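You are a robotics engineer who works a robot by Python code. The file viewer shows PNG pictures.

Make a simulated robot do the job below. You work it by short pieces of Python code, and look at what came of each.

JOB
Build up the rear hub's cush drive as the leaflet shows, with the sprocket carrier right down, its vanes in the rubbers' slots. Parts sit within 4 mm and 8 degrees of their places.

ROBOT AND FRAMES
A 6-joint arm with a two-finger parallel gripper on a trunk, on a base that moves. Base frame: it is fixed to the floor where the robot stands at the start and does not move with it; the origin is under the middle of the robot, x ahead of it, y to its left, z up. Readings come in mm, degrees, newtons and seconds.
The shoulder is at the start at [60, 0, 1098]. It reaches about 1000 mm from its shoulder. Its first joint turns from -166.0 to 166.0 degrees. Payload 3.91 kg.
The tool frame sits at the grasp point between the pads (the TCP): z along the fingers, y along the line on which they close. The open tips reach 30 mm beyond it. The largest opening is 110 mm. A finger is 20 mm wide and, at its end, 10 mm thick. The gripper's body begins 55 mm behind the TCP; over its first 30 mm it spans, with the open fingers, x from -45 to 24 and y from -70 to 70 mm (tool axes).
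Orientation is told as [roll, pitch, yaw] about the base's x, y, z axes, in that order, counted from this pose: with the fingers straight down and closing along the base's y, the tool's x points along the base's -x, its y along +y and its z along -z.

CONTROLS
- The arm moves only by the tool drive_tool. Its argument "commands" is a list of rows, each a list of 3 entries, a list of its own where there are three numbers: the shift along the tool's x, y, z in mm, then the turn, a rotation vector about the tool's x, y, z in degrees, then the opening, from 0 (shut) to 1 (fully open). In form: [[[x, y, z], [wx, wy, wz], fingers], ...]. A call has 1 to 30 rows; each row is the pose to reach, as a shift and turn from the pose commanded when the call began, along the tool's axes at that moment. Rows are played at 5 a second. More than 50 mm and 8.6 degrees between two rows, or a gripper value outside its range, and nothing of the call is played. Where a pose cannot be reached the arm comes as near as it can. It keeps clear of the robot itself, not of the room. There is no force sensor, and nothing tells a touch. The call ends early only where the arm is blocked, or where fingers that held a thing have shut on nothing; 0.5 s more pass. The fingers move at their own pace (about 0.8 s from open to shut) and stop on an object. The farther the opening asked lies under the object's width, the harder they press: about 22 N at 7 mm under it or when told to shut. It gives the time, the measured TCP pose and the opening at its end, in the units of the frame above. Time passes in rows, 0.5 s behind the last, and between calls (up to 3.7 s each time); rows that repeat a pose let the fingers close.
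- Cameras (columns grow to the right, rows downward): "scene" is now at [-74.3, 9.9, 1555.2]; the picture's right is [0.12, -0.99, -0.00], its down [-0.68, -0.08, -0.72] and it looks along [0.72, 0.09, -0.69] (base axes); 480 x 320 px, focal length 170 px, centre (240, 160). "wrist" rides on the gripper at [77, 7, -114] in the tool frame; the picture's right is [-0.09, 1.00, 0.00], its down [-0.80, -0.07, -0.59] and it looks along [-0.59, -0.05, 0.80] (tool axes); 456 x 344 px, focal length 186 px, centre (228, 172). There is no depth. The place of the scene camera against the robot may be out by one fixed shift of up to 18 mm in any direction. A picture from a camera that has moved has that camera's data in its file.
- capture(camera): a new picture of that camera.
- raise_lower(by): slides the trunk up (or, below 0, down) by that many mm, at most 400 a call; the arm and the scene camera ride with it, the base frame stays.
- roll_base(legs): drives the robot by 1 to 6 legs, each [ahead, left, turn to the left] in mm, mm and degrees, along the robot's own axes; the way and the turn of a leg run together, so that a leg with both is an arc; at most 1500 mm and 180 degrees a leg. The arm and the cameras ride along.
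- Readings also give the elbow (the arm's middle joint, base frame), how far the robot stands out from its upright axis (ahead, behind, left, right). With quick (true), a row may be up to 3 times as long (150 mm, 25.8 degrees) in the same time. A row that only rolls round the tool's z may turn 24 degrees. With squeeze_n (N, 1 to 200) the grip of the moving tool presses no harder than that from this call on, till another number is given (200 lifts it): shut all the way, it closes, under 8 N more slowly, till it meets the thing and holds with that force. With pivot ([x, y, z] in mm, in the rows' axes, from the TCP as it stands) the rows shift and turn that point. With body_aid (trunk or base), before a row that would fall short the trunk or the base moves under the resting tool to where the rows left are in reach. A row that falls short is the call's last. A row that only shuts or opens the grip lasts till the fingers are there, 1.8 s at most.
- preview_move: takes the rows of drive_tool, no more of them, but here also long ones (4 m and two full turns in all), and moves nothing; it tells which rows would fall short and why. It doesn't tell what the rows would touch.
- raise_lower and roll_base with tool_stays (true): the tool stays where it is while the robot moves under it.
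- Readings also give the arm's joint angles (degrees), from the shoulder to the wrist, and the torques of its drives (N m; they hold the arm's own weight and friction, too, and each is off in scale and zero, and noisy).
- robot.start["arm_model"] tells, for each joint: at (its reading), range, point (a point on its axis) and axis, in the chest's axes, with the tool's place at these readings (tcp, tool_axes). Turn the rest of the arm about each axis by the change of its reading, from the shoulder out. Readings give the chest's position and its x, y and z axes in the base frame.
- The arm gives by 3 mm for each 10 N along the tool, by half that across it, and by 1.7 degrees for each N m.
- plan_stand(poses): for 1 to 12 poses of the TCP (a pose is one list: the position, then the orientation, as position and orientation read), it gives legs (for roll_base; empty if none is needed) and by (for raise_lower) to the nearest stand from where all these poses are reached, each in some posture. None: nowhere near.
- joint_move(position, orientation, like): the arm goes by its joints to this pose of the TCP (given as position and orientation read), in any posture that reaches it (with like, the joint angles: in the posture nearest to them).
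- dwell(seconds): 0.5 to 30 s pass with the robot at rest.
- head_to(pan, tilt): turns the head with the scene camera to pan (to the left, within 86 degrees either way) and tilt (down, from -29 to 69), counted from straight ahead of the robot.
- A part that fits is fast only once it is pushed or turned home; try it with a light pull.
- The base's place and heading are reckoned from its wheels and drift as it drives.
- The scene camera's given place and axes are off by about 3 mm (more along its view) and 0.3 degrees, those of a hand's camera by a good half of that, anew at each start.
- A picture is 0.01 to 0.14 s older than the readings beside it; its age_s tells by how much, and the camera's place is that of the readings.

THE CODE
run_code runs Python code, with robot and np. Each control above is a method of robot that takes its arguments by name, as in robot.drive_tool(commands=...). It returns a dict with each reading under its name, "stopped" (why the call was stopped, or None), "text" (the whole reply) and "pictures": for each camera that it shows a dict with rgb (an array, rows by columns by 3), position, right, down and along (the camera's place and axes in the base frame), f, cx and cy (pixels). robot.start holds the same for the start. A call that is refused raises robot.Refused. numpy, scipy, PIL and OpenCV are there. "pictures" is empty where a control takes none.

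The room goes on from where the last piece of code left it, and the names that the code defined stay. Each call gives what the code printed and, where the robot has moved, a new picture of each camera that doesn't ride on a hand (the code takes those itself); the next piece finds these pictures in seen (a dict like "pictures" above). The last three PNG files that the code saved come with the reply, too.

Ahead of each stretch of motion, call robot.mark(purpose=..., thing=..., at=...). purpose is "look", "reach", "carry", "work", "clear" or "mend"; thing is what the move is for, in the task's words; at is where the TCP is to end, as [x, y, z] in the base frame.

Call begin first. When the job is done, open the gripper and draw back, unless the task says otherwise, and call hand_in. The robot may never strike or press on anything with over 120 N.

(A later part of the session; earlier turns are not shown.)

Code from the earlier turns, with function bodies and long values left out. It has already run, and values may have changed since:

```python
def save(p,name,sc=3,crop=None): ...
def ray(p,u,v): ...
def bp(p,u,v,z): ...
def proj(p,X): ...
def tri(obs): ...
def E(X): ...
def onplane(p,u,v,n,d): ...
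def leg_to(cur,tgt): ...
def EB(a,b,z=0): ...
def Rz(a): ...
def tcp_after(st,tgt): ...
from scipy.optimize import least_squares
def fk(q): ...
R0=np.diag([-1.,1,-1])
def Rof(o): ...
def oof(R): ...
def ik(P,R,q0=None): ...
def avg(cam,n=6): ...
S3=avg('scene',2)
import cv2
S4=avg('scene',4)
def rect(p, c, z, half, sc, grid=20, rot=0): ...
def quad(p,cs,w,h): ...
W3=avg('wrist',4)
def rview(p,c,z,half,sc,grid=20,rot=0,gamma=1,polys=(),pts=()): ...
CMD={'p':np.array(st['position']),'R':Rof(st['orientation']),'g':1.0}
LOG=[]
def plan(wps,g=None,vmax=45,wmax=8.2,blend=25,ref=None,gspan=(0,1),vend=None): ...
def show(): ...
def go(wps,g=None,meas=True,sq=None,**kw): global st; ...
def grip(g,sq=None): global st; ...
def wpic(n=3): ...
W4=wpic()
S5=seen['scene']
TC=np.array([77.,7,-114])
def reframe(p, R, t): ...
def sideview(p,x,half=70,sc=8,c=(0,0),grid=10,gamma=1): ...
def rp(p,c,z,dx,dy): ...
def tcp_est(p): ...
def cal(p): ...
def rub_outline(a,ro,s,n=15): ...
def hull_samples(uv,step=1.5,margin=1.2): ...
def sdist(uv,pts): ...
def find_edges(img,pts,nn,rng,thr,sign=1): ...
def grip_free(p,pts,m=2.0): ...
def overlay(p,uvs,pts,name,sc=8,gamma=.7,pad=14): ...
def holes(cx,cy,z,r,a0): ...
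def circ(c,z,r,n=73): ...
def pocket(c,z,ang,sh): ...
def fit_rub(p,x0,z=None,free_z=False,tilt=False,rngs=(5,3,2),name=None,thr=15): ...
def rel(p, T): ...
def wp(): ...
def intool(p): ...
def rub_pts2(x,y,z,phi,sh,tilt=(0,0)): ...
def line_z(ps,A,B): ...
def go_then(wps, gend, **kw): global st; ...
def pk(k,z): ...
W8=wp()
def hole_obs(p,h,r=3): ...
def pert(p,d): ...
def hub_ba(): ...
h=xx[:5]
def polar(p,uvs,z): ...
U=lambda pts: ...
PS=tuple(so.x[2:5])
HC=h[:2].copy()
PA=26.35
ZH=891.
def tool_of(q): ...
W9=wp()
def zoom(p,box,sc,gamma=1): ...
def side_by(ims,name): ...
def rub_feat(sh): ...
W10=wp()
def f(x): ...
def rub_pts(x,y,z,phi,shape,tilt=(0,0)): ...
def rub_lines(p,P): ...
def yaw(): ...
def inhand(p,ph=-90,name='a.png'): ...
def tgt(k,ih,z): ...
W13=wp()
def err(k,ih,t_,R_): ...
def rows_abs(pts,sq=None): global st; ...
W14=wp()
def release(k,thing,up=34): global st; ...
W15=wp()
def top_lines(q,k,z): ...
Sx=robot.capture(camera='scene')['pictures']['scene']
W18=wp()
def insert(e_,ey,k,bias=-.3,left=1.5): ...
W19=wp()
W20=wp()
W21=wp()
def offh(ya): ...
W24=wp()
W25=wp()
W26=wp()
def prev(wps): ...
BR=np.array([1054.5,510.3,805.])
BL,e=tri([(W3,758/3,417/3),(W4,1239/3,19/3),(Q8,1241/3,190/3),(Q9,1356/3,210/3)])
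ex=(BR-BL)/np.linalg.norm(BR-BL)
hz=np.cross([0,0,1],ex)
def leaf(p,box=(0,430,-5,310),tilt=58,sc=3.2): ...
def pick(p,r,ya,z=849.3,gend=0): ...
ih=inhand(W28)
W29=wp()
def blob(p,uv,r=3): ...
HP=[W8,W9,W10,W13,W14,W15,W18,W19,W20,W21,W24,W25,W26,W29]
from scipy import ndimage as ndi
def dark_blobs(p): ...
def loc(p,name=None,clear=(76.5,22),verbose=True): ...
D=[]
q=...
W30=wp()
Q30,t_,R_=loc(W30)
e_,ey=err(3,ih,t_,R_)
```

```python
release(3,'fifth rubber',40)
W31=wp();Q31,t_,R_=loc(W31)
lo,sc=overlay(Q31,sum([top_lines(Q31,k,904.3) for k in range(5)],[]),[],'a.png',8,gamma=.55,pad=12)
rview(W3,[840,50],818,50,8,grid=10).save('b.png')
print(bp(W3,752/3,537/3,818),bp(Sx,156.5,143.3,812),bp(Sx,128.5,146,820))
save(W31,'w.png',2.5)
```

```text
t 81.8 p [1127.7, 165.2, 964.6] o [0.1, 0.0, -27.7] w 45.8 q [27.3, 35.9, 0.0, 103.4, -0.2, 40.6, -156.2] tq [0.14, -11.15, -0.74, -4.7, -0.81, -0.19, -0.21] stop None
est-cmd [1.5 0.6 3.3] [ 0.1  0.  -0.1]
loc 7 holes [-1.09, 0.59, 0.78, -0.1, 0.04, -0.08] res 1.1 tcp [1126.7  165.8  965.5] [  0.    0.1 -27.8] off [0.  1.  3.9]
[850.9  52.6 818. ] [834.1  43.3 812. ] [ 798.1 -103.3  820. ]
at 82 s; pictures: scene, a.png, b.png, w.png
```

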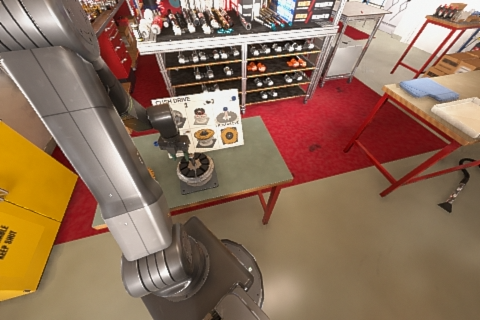

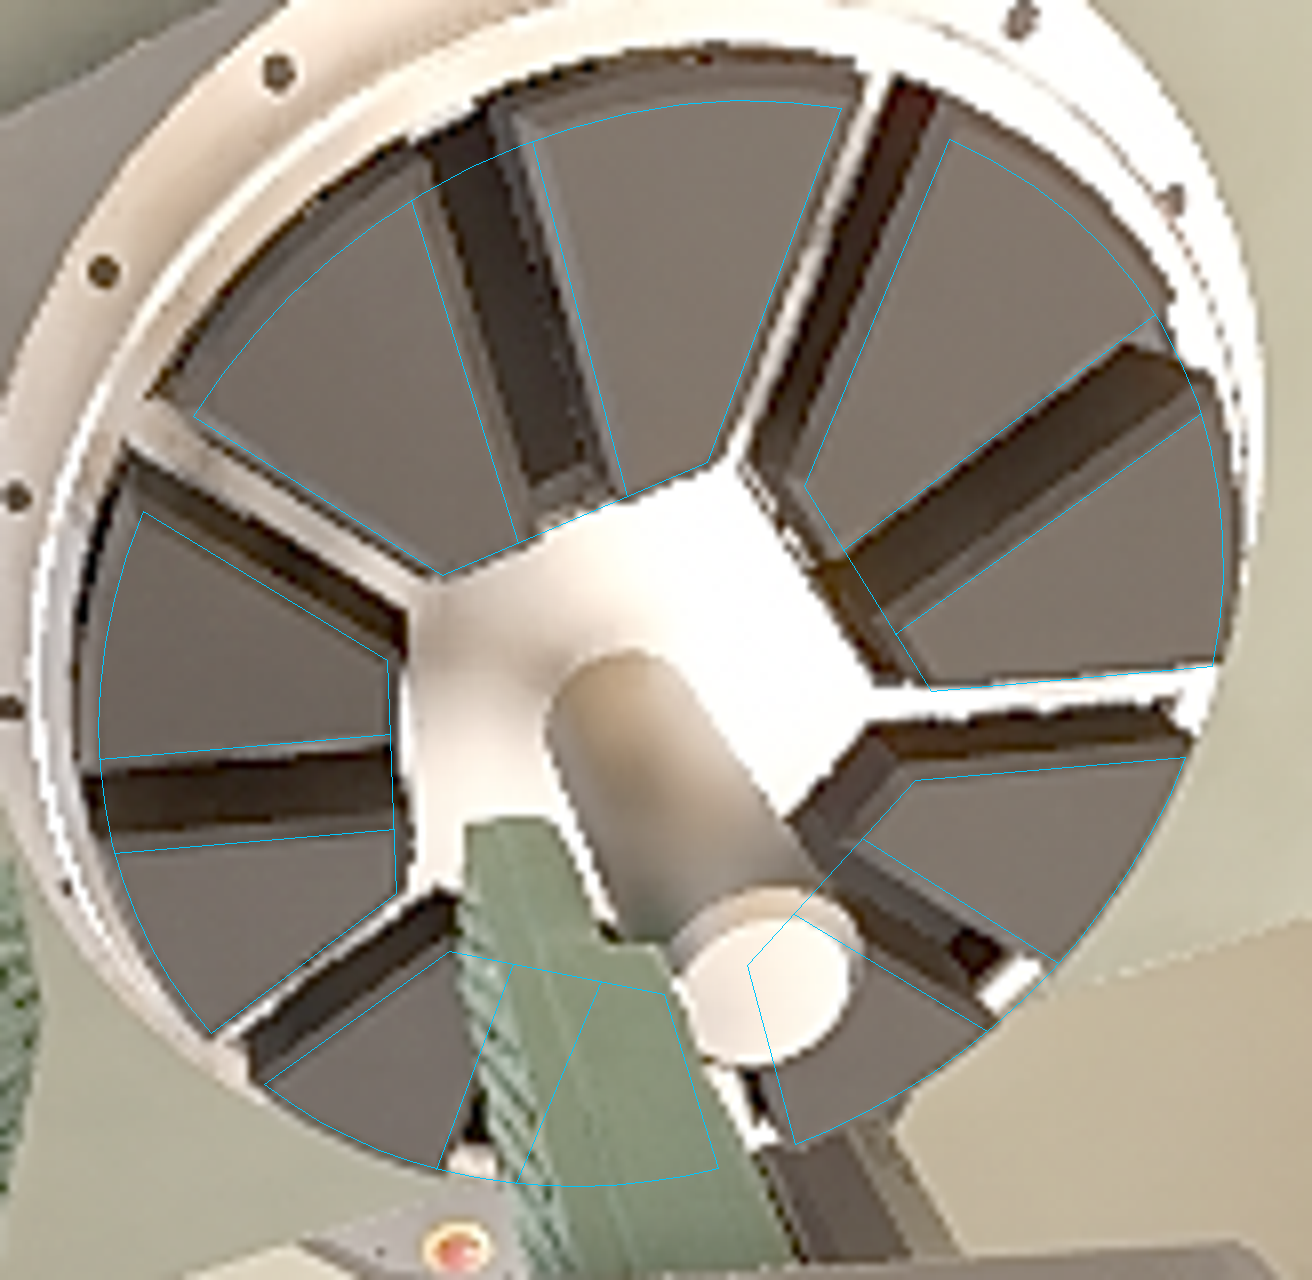

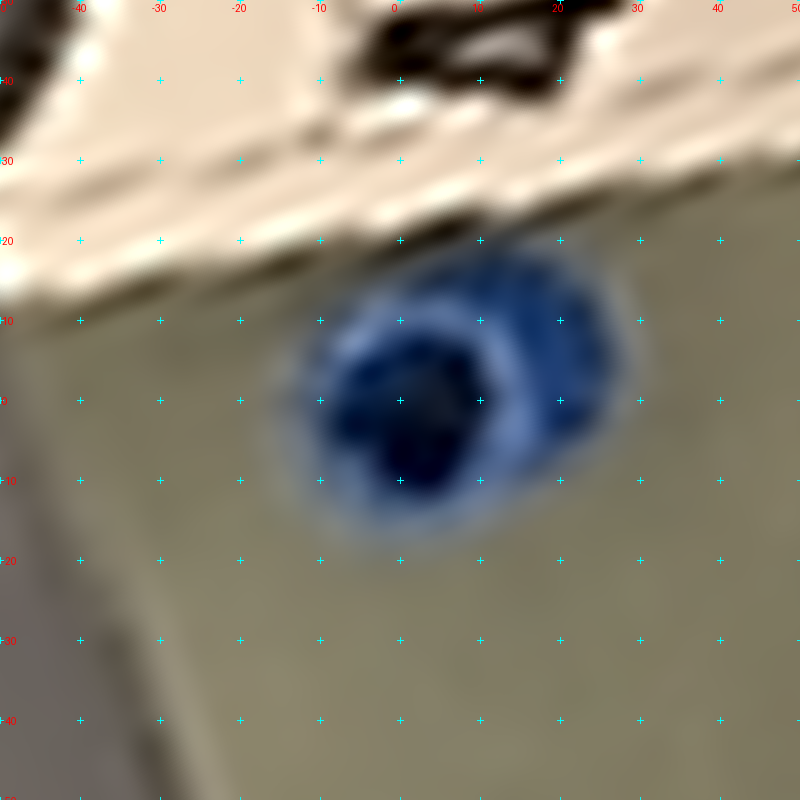

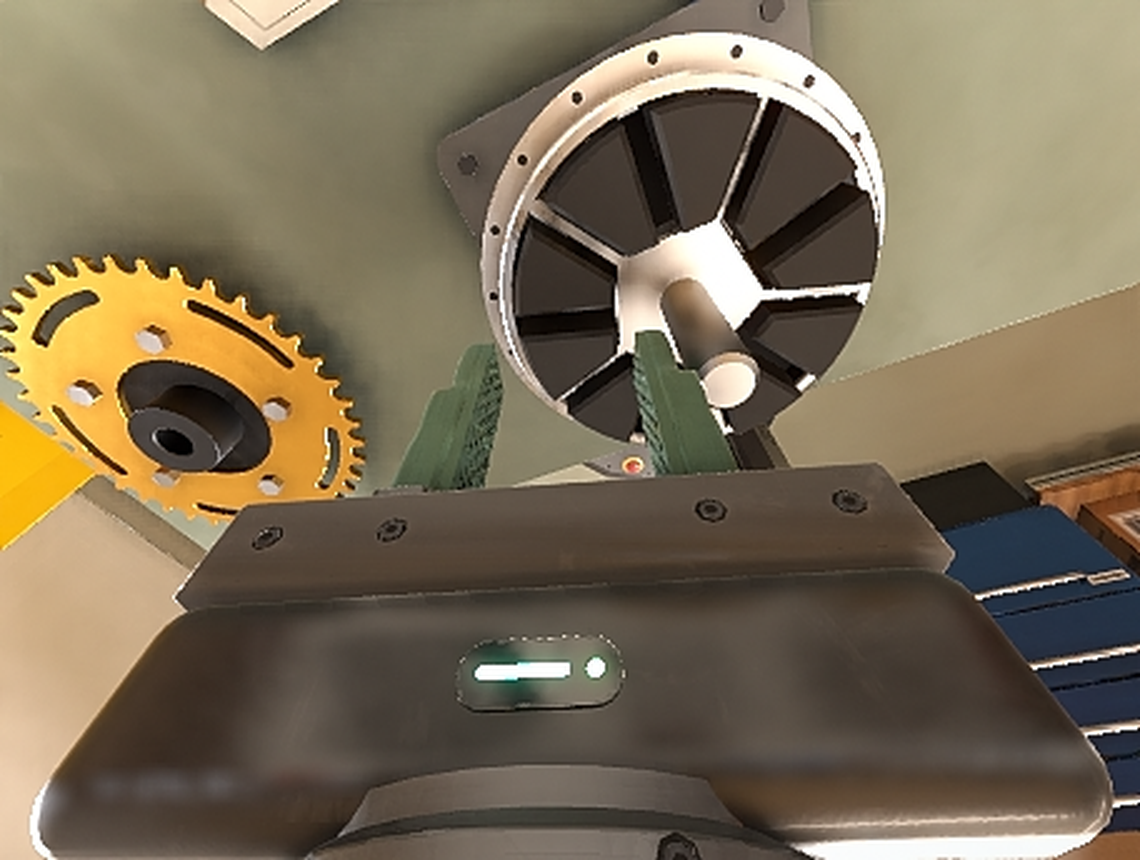

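```python
for c_,s_ in LOG[:12]:
    x_,y_,hd=s_['robot x, y, heading'];v=Rz(-hd)@(np.array(s_['position'])-[x_,y_,0])
    print(s_['orientation'][2],'az',round(hd+360-s_['joint angles'][0],1),'ahead',round(s_['stands out'][0]-v[0]),'right',round(s_['stands out'][3]+v[1]),s_['stands out'])
# scene camera shift from known points
kp=[(BR,(732/3,434/3)),(BL,(508/3,474/3)),(np.r_[HC,959],(165+358/14,140+235/14)),(np.r_[842,48,812],(470/3,430/3)),(W3['tcp']+W3['R']@[0,60,30],(495/3,371/3)),(W3['tcp']+W3['R']@[0,-60,30],(576/3,322/3)),(np.r_[858.2,720.3,803],(779/3,348/3))]
so=least_squares(lambda d:np.concatenate([proj(pert(S4,d),X)-uv for X,uv in kp]+[d[3:]/.6]),np.zeros(6));SD=so.x;print(SD,so.fun)
q=pert(S3,SD);az=203.6-33.9;L=[]
for off_ in (0,30,40,50,60):
    L.append(proj(q,W3['tcp']+Rz(az)@[0,-off_,0]+np.array([[0,0,z] for z in (-30,260)])))
for z in (135,205): L.append(proj(q,W3['tcp']+np.array([Rz(az)@[0,o_,z] for o_ in (70,-70)])))
overlay(q,L,[],'a.png',10,gamma=.7)
q=pert(S5,SD);print('TL',onplane(q,455/3,297/3,ex,BL@ex),bp(q,455/3,297/3,1062))
L=[proj(q,np.array([BL,BL+hz*162+[0,0,257],BR+hz*162+[0,0,257],BR,BL]))];overlay(q,L,[],'b.png',10,gamma=1)
print(bp(Q31,263/2.5,49/2.5,805))
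```

```text
128.2 az 146.9 ahead 109 right 47 [361.0, 280.0, 280.0, 465.0]
87.1 az 136.7 ahead 115 right 44 [314.0, 280.0, 280.0, 547.0]
85.3 az 136.9 ahead 115 right 43 [316.0, 280.0, 280.0, 545.0]
85.2 az 136.9 ahead 116 right 44 [317.0, 280.0, 280.0, 547.0]
116.3 az 165.4 ahead 102 right 45 [411.0, 280.0, 280.0, 331.0]
116.3 az 165.1 ahead 102 right 47 [409.0, 280.0, 280.0, 332.0]
116.3 az 164.8 ahead 103 right 47 [409.0, 280.0, 280.0, 334.0]
116.3 az 165.1 ahead 102 right 47 [410.0, 280.0, 280.0, 332.0]
64.8 az 123.7 ahead 196 right 55 [280.0, 280.0, 280.0, 584.0]
64.9 az 123.1 ahead 199 right 56 [280.0, 280.0, 280.0, 588.0]
44.5 az 173.7 ahead 102 right 56 [439.0, 280.0, 280.0, 297.0]
44.4 az 173.5 ahead 101 right 57 [437.0, 280.0, 280.0, 295.0]
[-2.9  7.7 -9.   0.1  0.   0.1] [ 0.2 -0.1  0.1  0.2  0.8 -1.  -0.6  0.1 -0.6 -0.1  0.1  0.9  0.1  0.
  0.1  0.   0.2]
TL [ 822.3  126.  1066.5] [ 814.2  125.2 1062. ]
[976.1  98.3 805. ]
at 82 s; pictures: a.png, b.png
```

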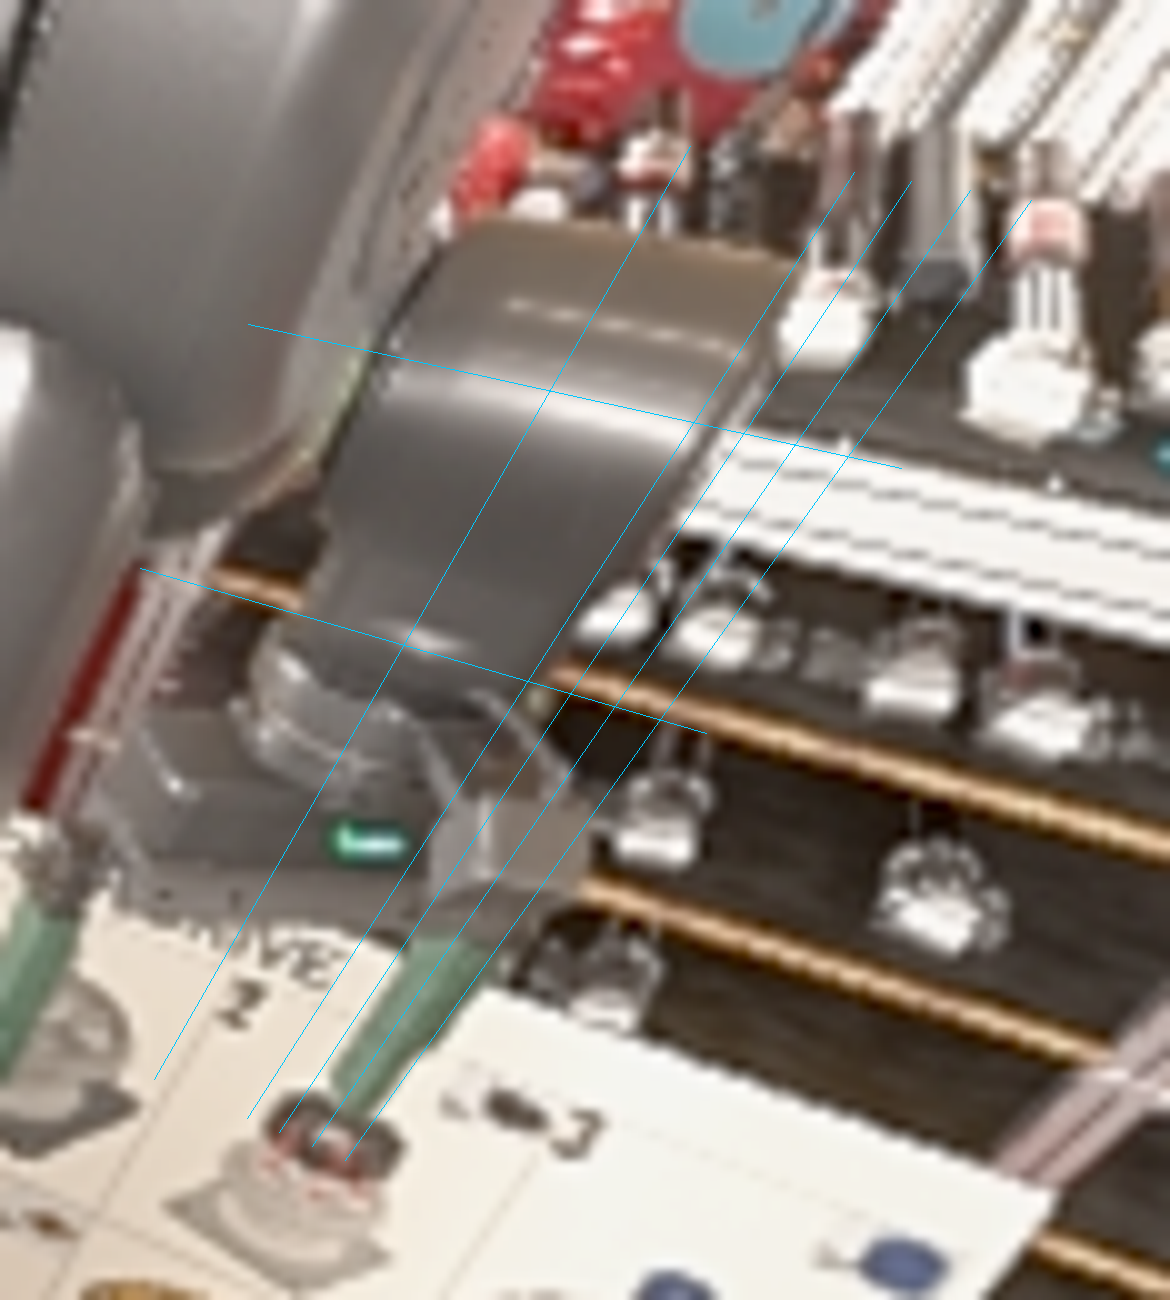

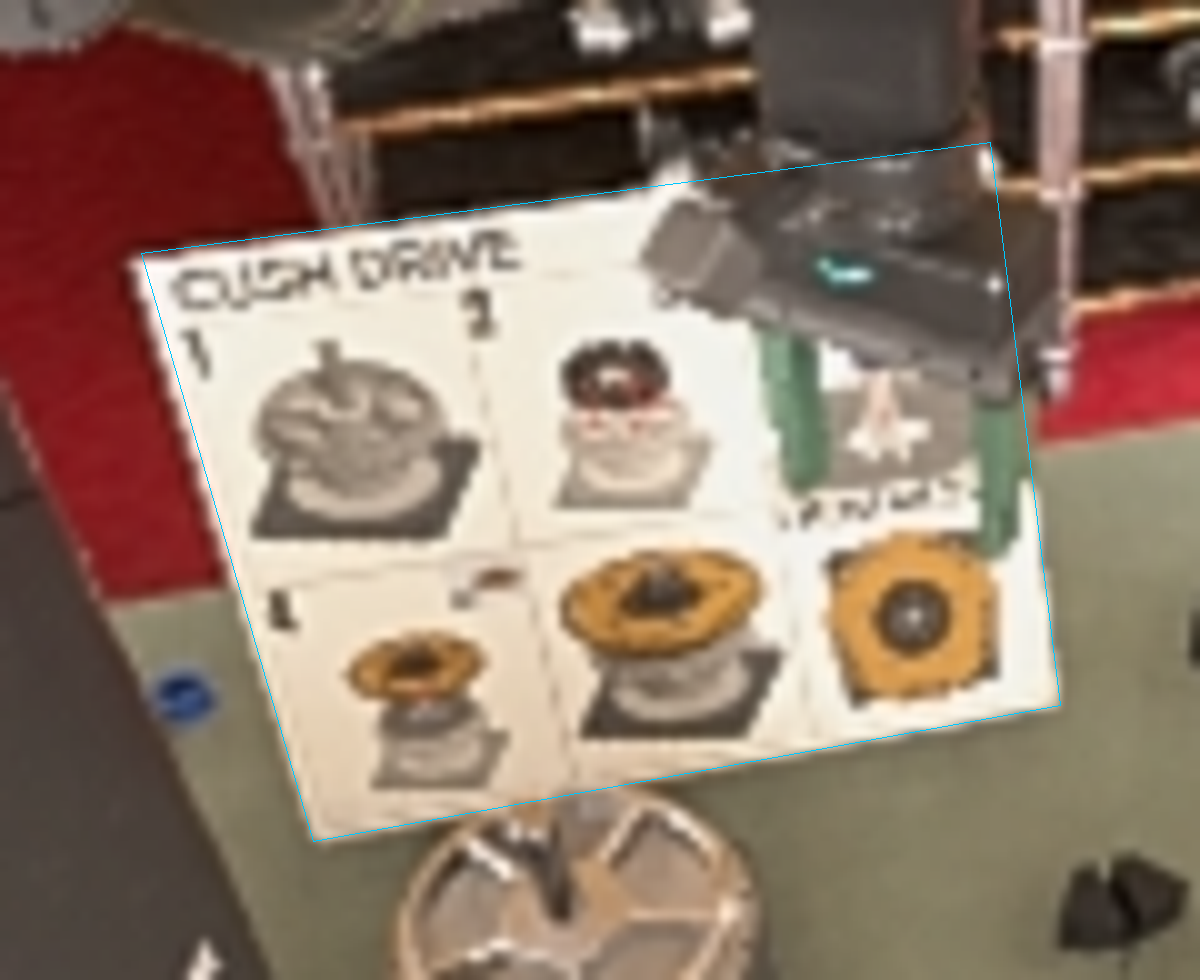

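```python
TCAL=np.array([77.2,8.1,-113.3])
for p in [W3,W4,W31]: cal(p)
SP=np.array([842.,48.])
robot.mark(purpose='reach',thing='blue spacer',at=[SP[0],SP[1],839])
wps=[([1085,85,972],272),([965,15,965],172),([858,25,910],112),([840,42,875],108)]
try:
    go(wps,g=.46,gspan=(.5,1),meas=False,wmax=16,vmax=40)
except robot.Refused as ex_:
    print('refused',ex_)
else:
    W32=wp();save(W32,'w.png',3);rview(W32,SP,818,40,12,grid=10,gamma=.7).save('a.png')
```

```text
refused row 2 steps farther than a row can; nothing moved
at 82 s; pictures: scene
```

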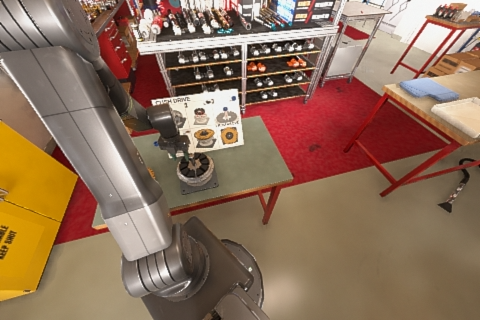

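```python
rows,Xs,Rq=plan(wps,.46,ref=(CMD['p'],CMD['R']),gspan=(.5,1),wmax=8.55,vmax=48)
for i in range(1,len(rows)):
    if abs(rows[i][1][2]-rows[i-1][1][2])>180: rows[i][1]=[0,0,rows[i][1][2]+360*np.sign(rows[i-1][1][2])]
print(len(rows),[round(r_[1][2]) for r_ in rows])
st=robot.drive_tool(commands=rows);CMD.update(p=Xs[-1],R=Rq[-1],g=.46);show()
W32=wp();save(W32,'w.png',3);rview(W32,SP,818,40,12,grid=10,gamma=.7).save('a.png')
```

```text
29 [3, 10, 18, 27, 35, 43, 52, 60, 68, 77, 85, 93, 102, 110, 119, 127, 135, 144, 152, 160, 169, 177, 185, 194, 202, 210, 218, 223, 224]
t 87.9 p [839.7, 44.2, 874.0] o [0.1, -0.1, 107.9] w 50.8 q [15.7, 70.7, 0.0, 46.1, -0.1, 63.0, 79.8] tq [-0.14, -21.03, -0.62, -5.9, -0.96, -0.26, -0.27] stop None
est-cmd [-0.8  2.  -1.2] [ 0.1 -0.1 -0.1]
at 88 s; pictures: scene, w.png, a.png
```

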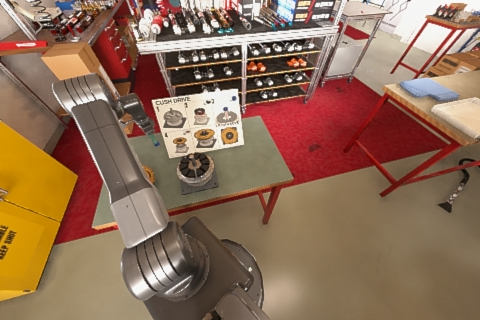

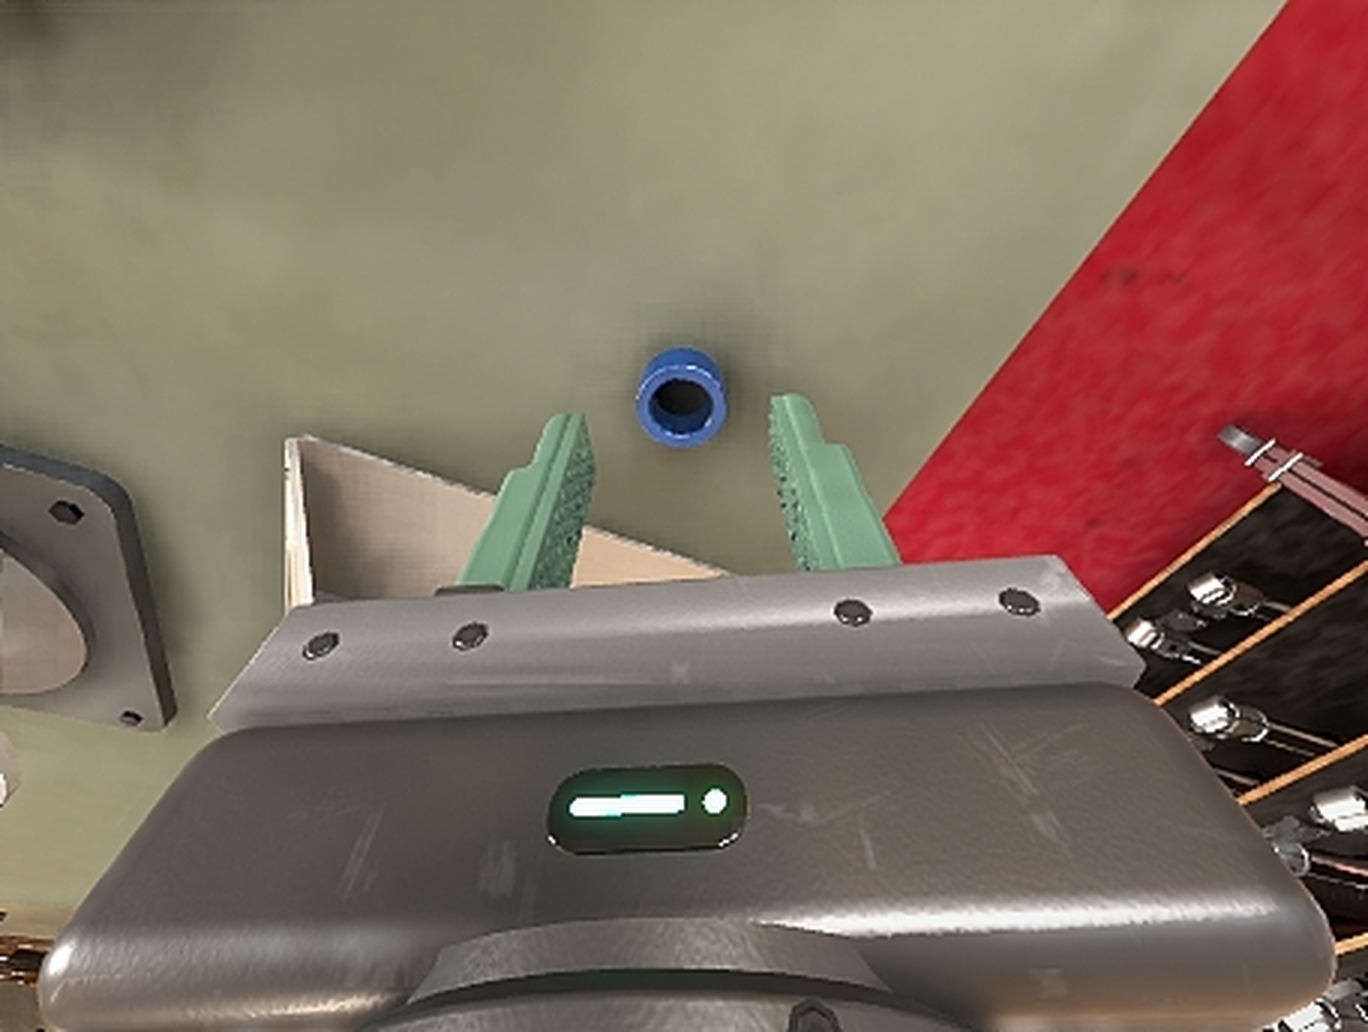

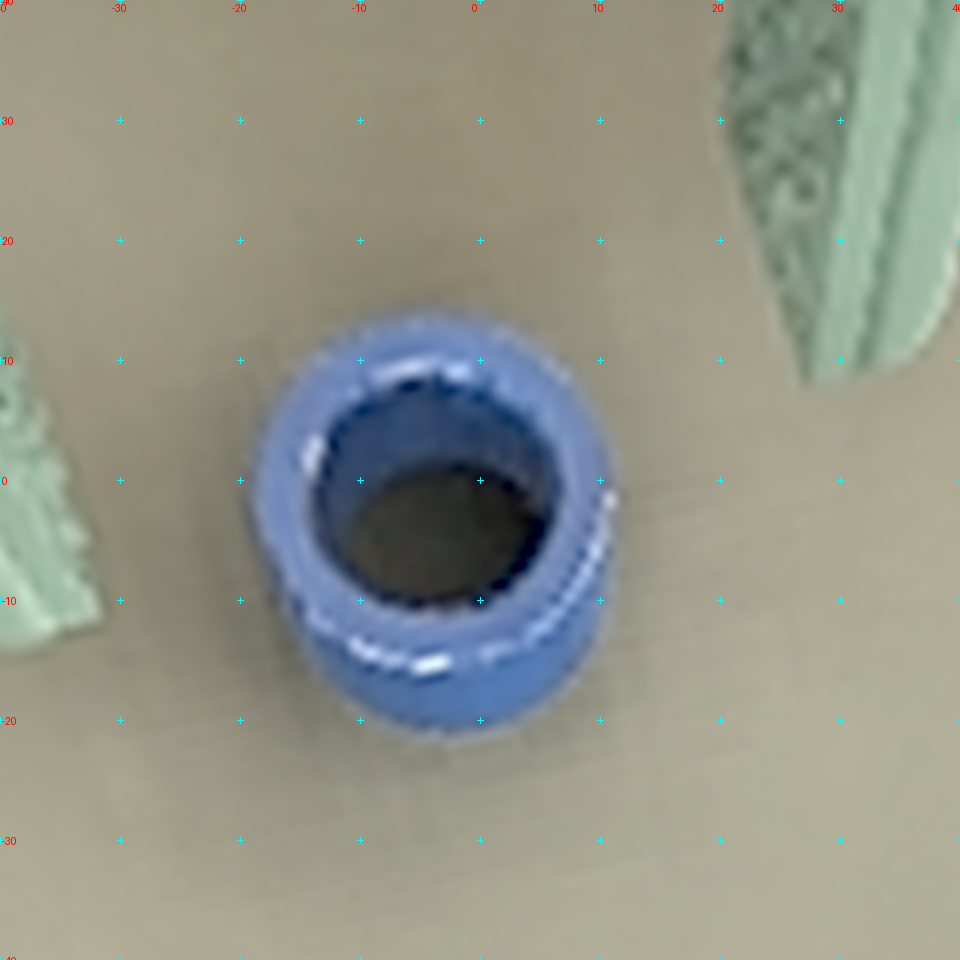

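```python
def sp_pts(x,y,zt,r,hh,c=.7):
    return np.vstack([circ((x,y),zt,r-c,41),circ((x,y),zt-c,r,41),circ((x,y),zt-hh+c,r,41),circ((x,y),zt-hh,r-c,41)])
def fit_sp(p,x0,w,name=None,zb=None):
    x0=np.array(x0,float);x=x0.copy();im=p['rgb'].astype(float);img=im[...,0]-im[...,2]
    for rng in (5,3,2):
        s_,n_=hull_samples(proj(p,sp_pts(*x)));e_,ok=find_edges(img,s_,n_,rng,8);o=e_[ok&grip_free(p,e_,1)]
        so=least_squares(lambda x:np.r_[sdist(proj(p,sp_pts(*x)),o),(x-x0)*w,0 if zb is None else (x[2]-x[4]-zb)*5],x,loss='soft_l1',f_scale=.3);x=so.x
    if name: overlay(p,[proj(p,circ(x,x[2],x[3]-.7)),proj(p,circ(x,x[2]-x[4],x[3])),proj(p,circ(x,x[2]-1,10.5)),proj(p,circ(x,x[2]-x[4]+1,10.5))],o,name,14,gamma=.7,pad=15)
    print('sp',x,len(o),np.std(so.fun).round(2));return x
sp=fit_sp(W32,[838,47,819,15,18],[0,0,0,0,0],'a.png',zb=801.7)
pick(W32,sp,108,z=sp[2]-11+30)
W33=wp();ihs=fit_sp(intool(W33),[0,0,-19,sp[3],sp[4]],[0,0,0,5,1],'b.png');fit_sp(W33,sp,[0,0,0,0,0],zb=801.7)
```

```text
sp [838.   47.1 818.4  14.7  16.7] 48 0.1
5 rows t 89.9 p [839.6, 46.6, 836.9] o [0.0, 0.0, 107.9] w 29.0 q [16.0, 74.2, 0.0, 45.1, -0.1, 60.6, 79.5] tq [-0.25, -20.82, -0.82, -6.19, -1.06, -0.11, -0.12] stop None
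est-cmd [0.5 1.5 1.2] [ 0.   0.  -0.1]
sp [  1.8   0.  -20.6  14.7  17.1] 34 0.25
sp [838.4  47.2 820.3  14.   18.6] 36 0.24
at 90 s; pictures: scene, a.png, b.png
```

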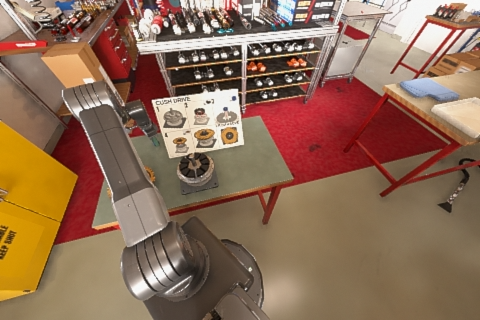

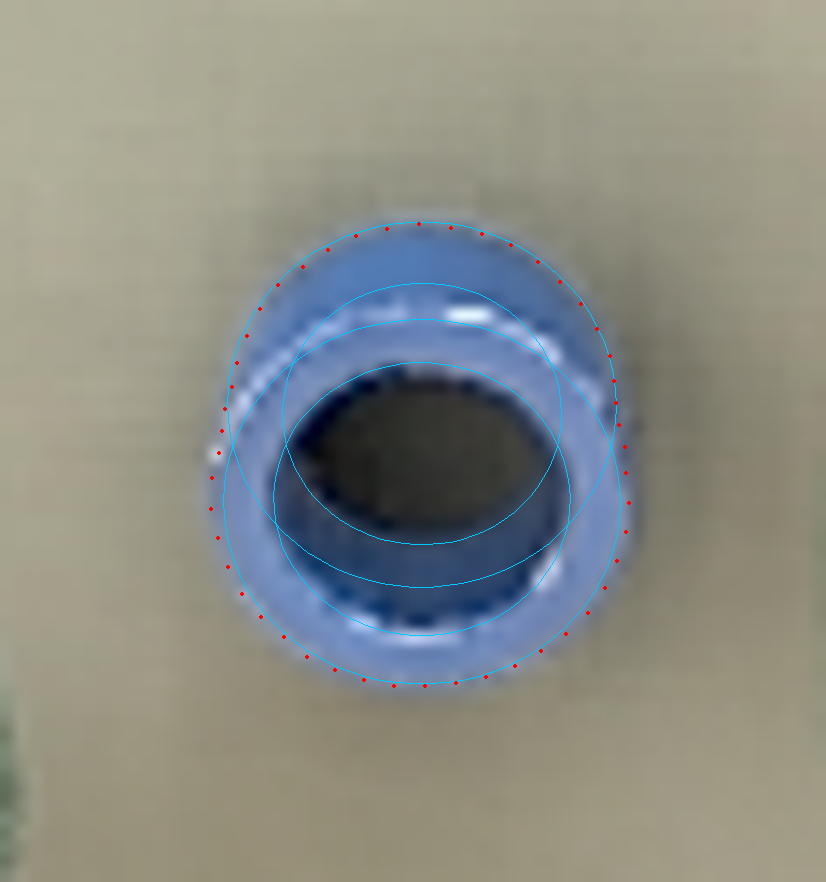

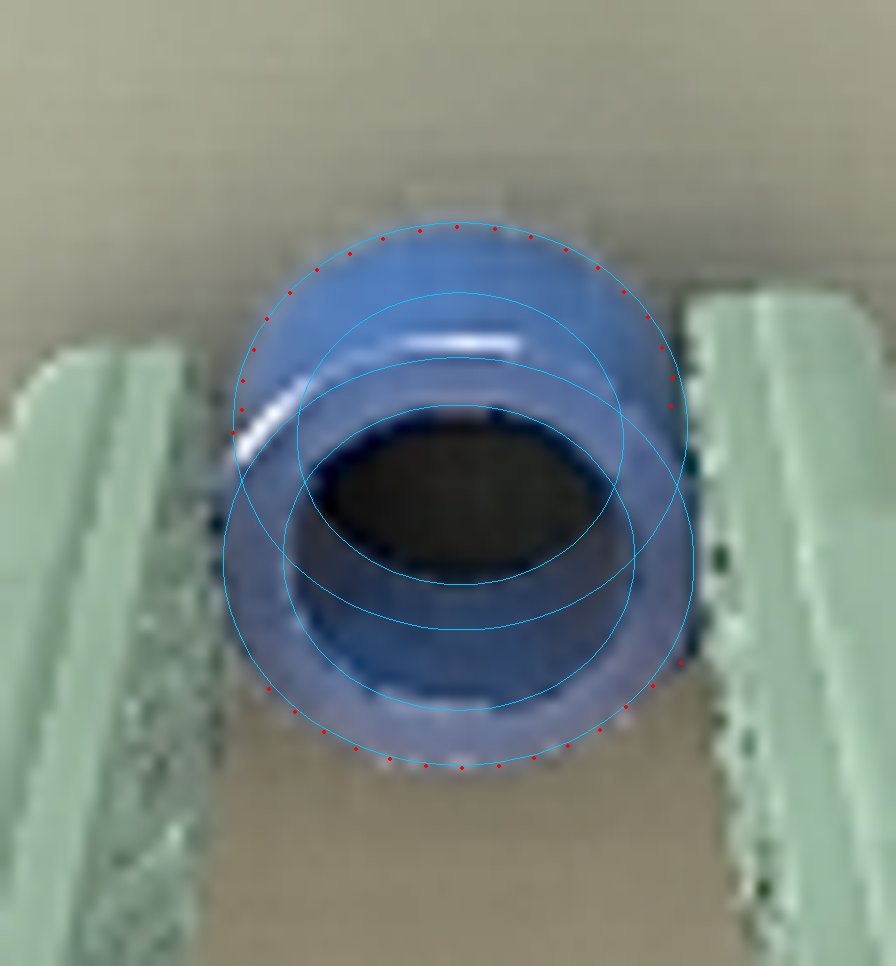

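```python
ihs=fit_sp(intool(W33),[0,0,-18.3,14.4,18],[0,0,1,1,1],zb=-36.2)
ya=116.35;OH=np.array([-.4,.9,2.5])
T=np.r_[HC,1001]-Rz(ya)@[ihs[0],ihs[1],0]
robot.mark(purpose='carry',thing='blue spacer onto the axle',at=[T[0],T[1],927])
c=CMD['p'].copy()
go([(c+[0,0,25],108),(c+[15,-15,65],108),([960,25,965],111),([1110,165,1030],ya),(T+[0,0,30]-OH,ya),(T-OH,ya)],meas=False,blend=14)
W34=wp();Q34,t_,R_=loc(W34,name='a.png')
def errs(t_,R_):
    X=t_+R_@R0@[ihs[0],ihs[1],ihs[2]-ihs[4]];print('spacer bottom',X-np.r_[HC,0]);return X-np.r_[HC,ZH]
e_=errs(t_,R_)
side_by([zoom(W33,(195,110,260,185),11,.7),zoom(W34,(195,110,260,185),11,.7)],'b.png')
```

```text
sp [  0.7   0.1 -18.2  14.2  18. ] 36 0.26
13 rows t 93.0 p [1150.1, 208.8, 998.6] o [-0.1, 0.0, 116.2] w 29.0 q [33.8, 31.0, 0.0, 103.2, -0.2, 45.8, 53.4] tq [-0.18, -10.73, -0.62, -4.62, -0.87, -0.14, -0.15] stop None
['head pan, tilt: [-48.0, 52.0]']
est-cmd [-0.3  0.8  1.2] [-0.1  0.  -0.1]
loc 8 holes [-0.86, 0.13, 0.63, 0.04, 0.0, -0.03] res 2.5 tcp [1148.9  208.7 1000.4] [ -0.1  -0.1 116.3] off [-1.2  1.1  1.9]
spacer bottom [ -0.8   0.3 964.2]
at 93 s; pictures: scene, a.png, b.png
```

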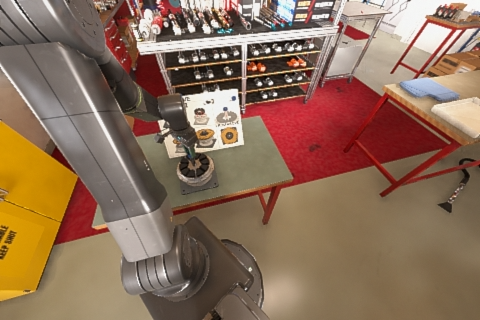

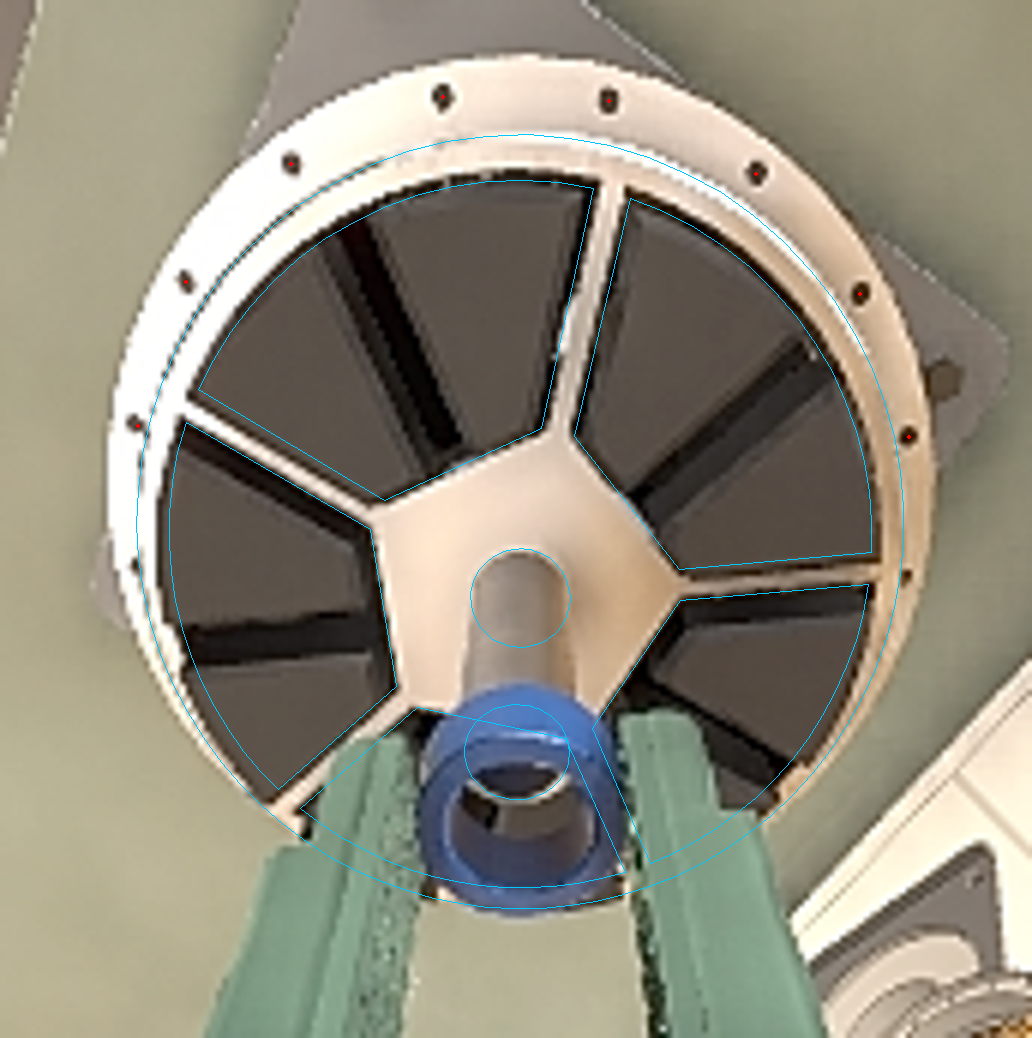

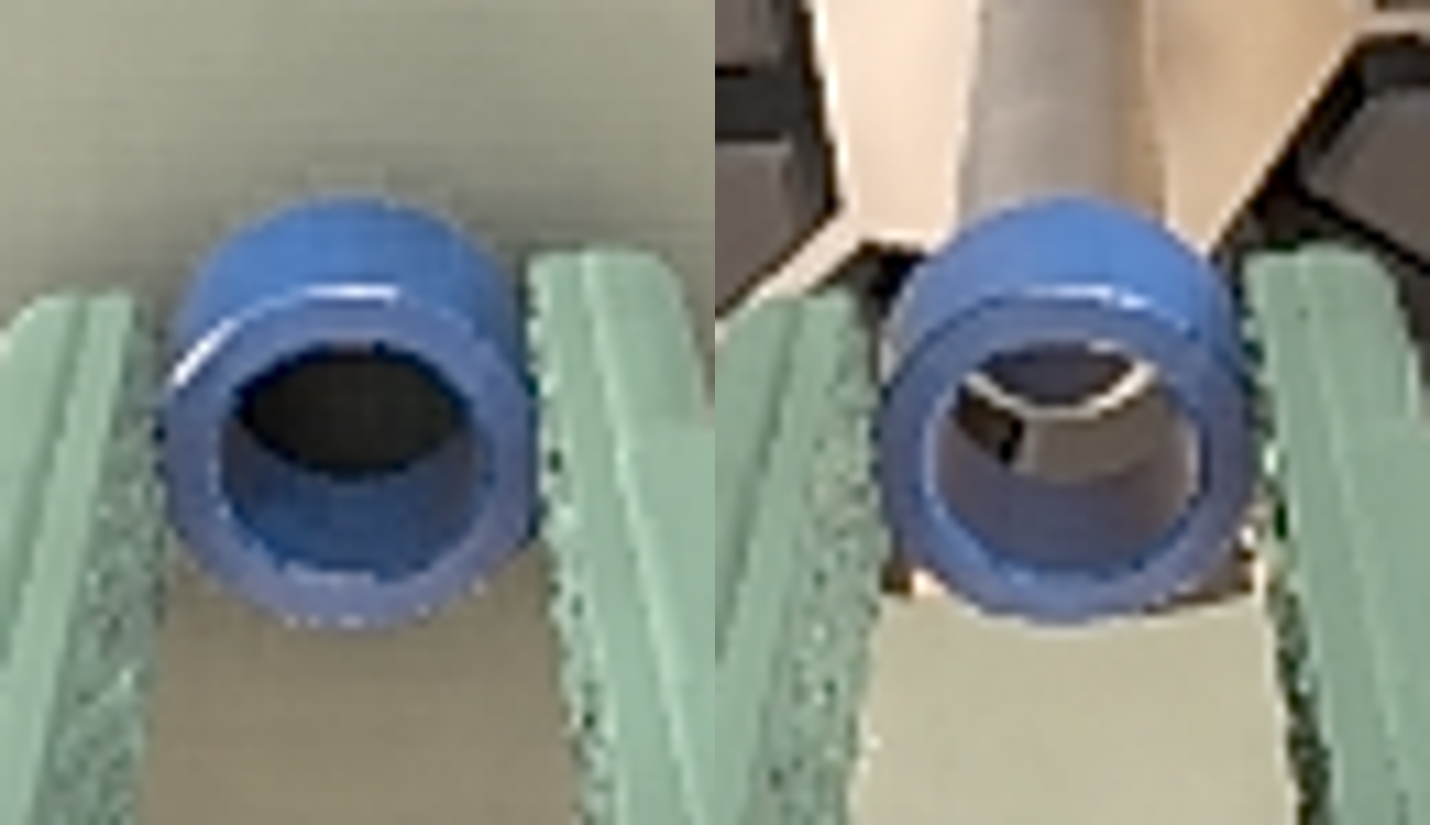

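```python
c=CMD['p']+[.6,-.9,0]
rows_abs([(c-[0,0,d],ya,0) for d in (1.5,4,7,11,16,22)])
W35=wp();Q35,t_,R_=loc(W35);e_=errs(t_,R_)
side_by([zoom(W34,(195,110,260,185),11,.7),zoom(W35,(195,110,260,185),11,.7)],'b.png')
```

```text
t 94.6 p [1151.6, 206.7, 977.4] o [-0.1, 0.1, 116.2] w 28.9 q [33.8, 33.5, 0.0, 104.4, 0.0, 42.1, 53.3] tq [2.05, -10.33, -0.63, -4.05, -1.25, -0.17, -0.2] stop None
est-cmd [0.2 0.5 1.7] [-0.1  0.1 -0.1]
loc 8 holes [-0.27, -0.09, 0.15, 0.05, -0.03, -0.12] res 3.2 tcp [1150.5  207.3  978.5] [ -0.1   0.  116.3] off [-0.2  0.5  2. ]
spacer bottom [  0.8  -1.2 942.3]
at 95 s; pictures: scene, b.png
```

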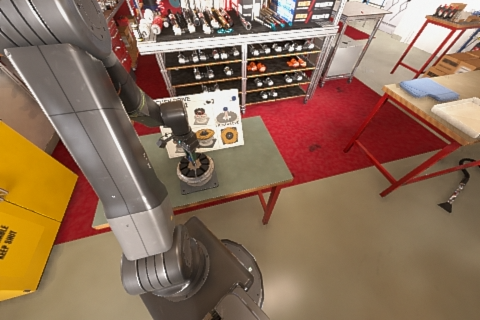

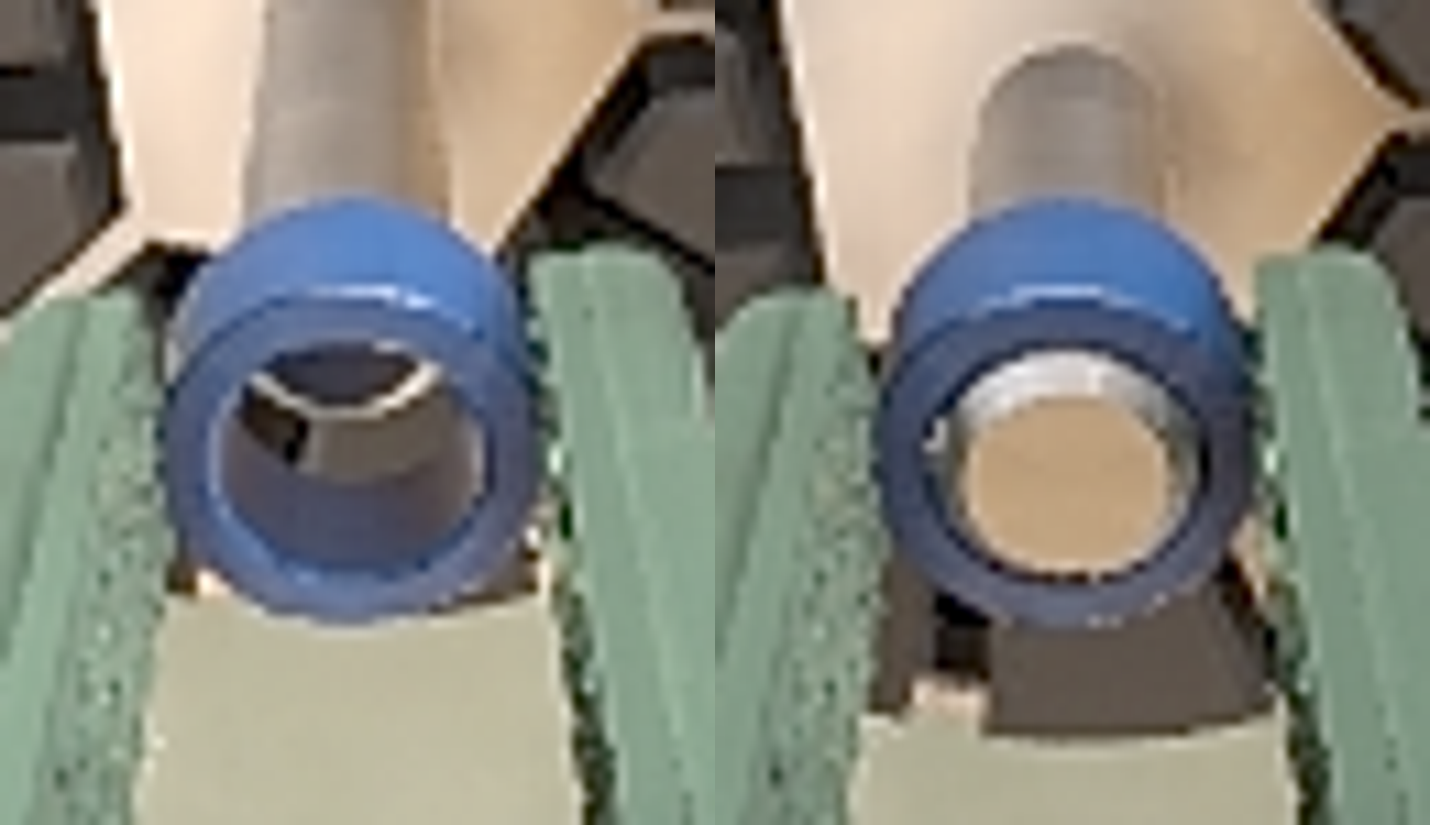

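```python
c=CMD['p']+[-.7,1.1,0]
rows_abs([(c-[0,0,d],ya,0) for d in (5,15,27,38,46,51.3)])
W36=wp();Q36,t_,R_=loc(W36);e_=errs(t_,R_)
side_by([zoom(W35,(175,90,280,195),7,.7),zoom(W36,(175,90,280,195),7,.7)],'b.png')
```

```text
t 96.1 p [1151.8, 208.4, 929.7] o [-0.1, 0.0, 116.1] w 28.1 q [33.9, 40.0, 0.0, 105.4, -0.2, 34.6, 53.4] tq [0.87, -7.78, -0.55, -2.36, -0.49, -0.29, -0.22] stop None
est-cmd [0.7 0.4 4.9] [-0.1  0.  -0.2]
loc 6 holes [-1.02, 0.81, 0.22, 0.05, -0.01, 0.11] res 0.8 tcp [1149.5  208.9  930.2] [ -0.1   0.  116.3] off [-0.5  1.   5. ]
spacer bottom [ -0.2   0.3 894. ]
at 96 s; pictures: scene, b.png
```

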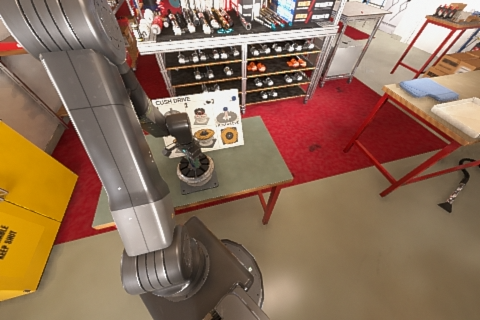

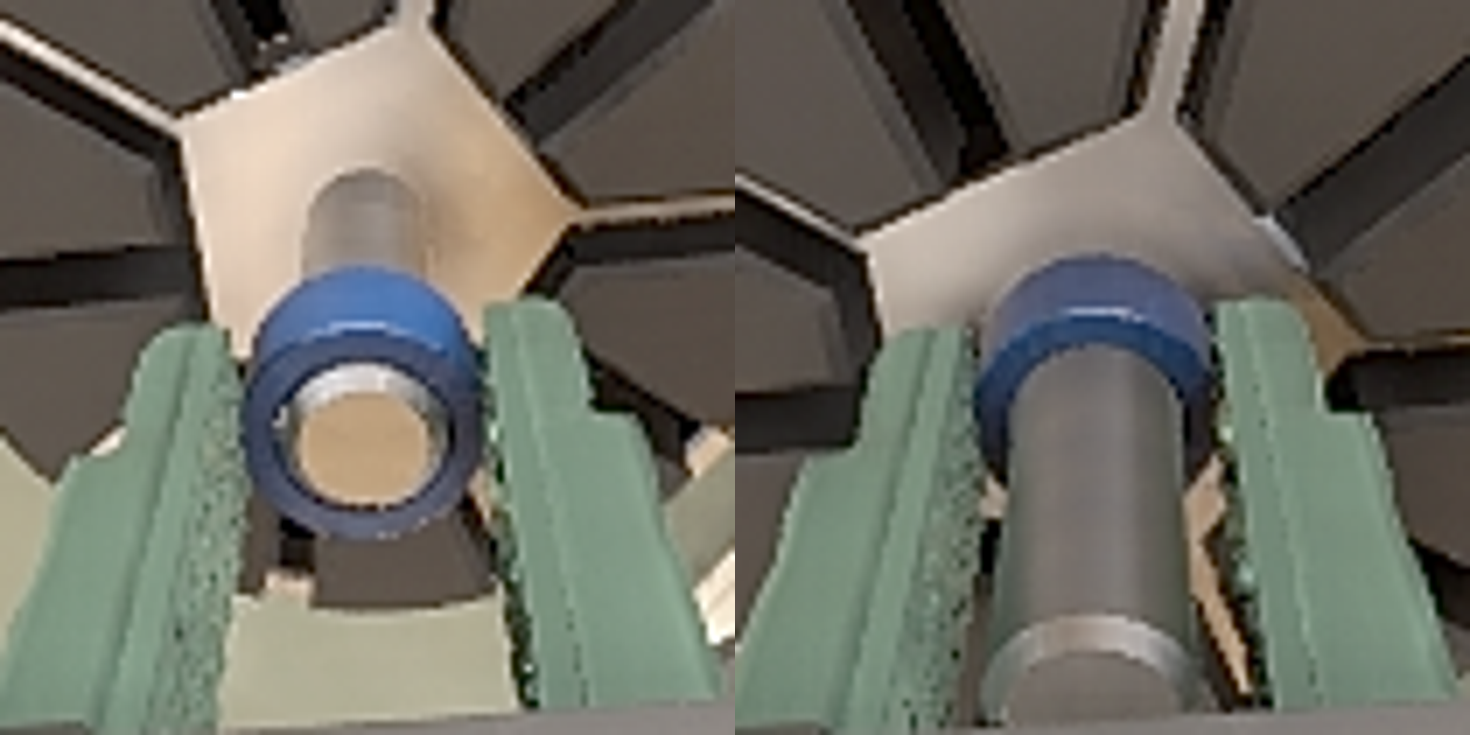

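```python
x_=fit_sp(Q36,[HC[0],HC[1],909,14.6,18],[3,3,0,3,3])
lo,sc=overlay(Q36,[proj(Q36,circ(HC,909,14.2)),proj(Q36,circ(HC,891.5,14.7)),proj(Q36,circ(HC,909,9.7)),proj(Q36,circ(HC,959,8))]+[proj(Q36,pocket(h,ZH,PA+72*k,PS)[[0,-2]]) for k in range(5)],[],'a.png',12,gamma=.7,pad=15)
```

```text
sp [1149.3  209.1  909.8   14.5   18. ] 22 0.42
at 96 s; pictures: a.png
```

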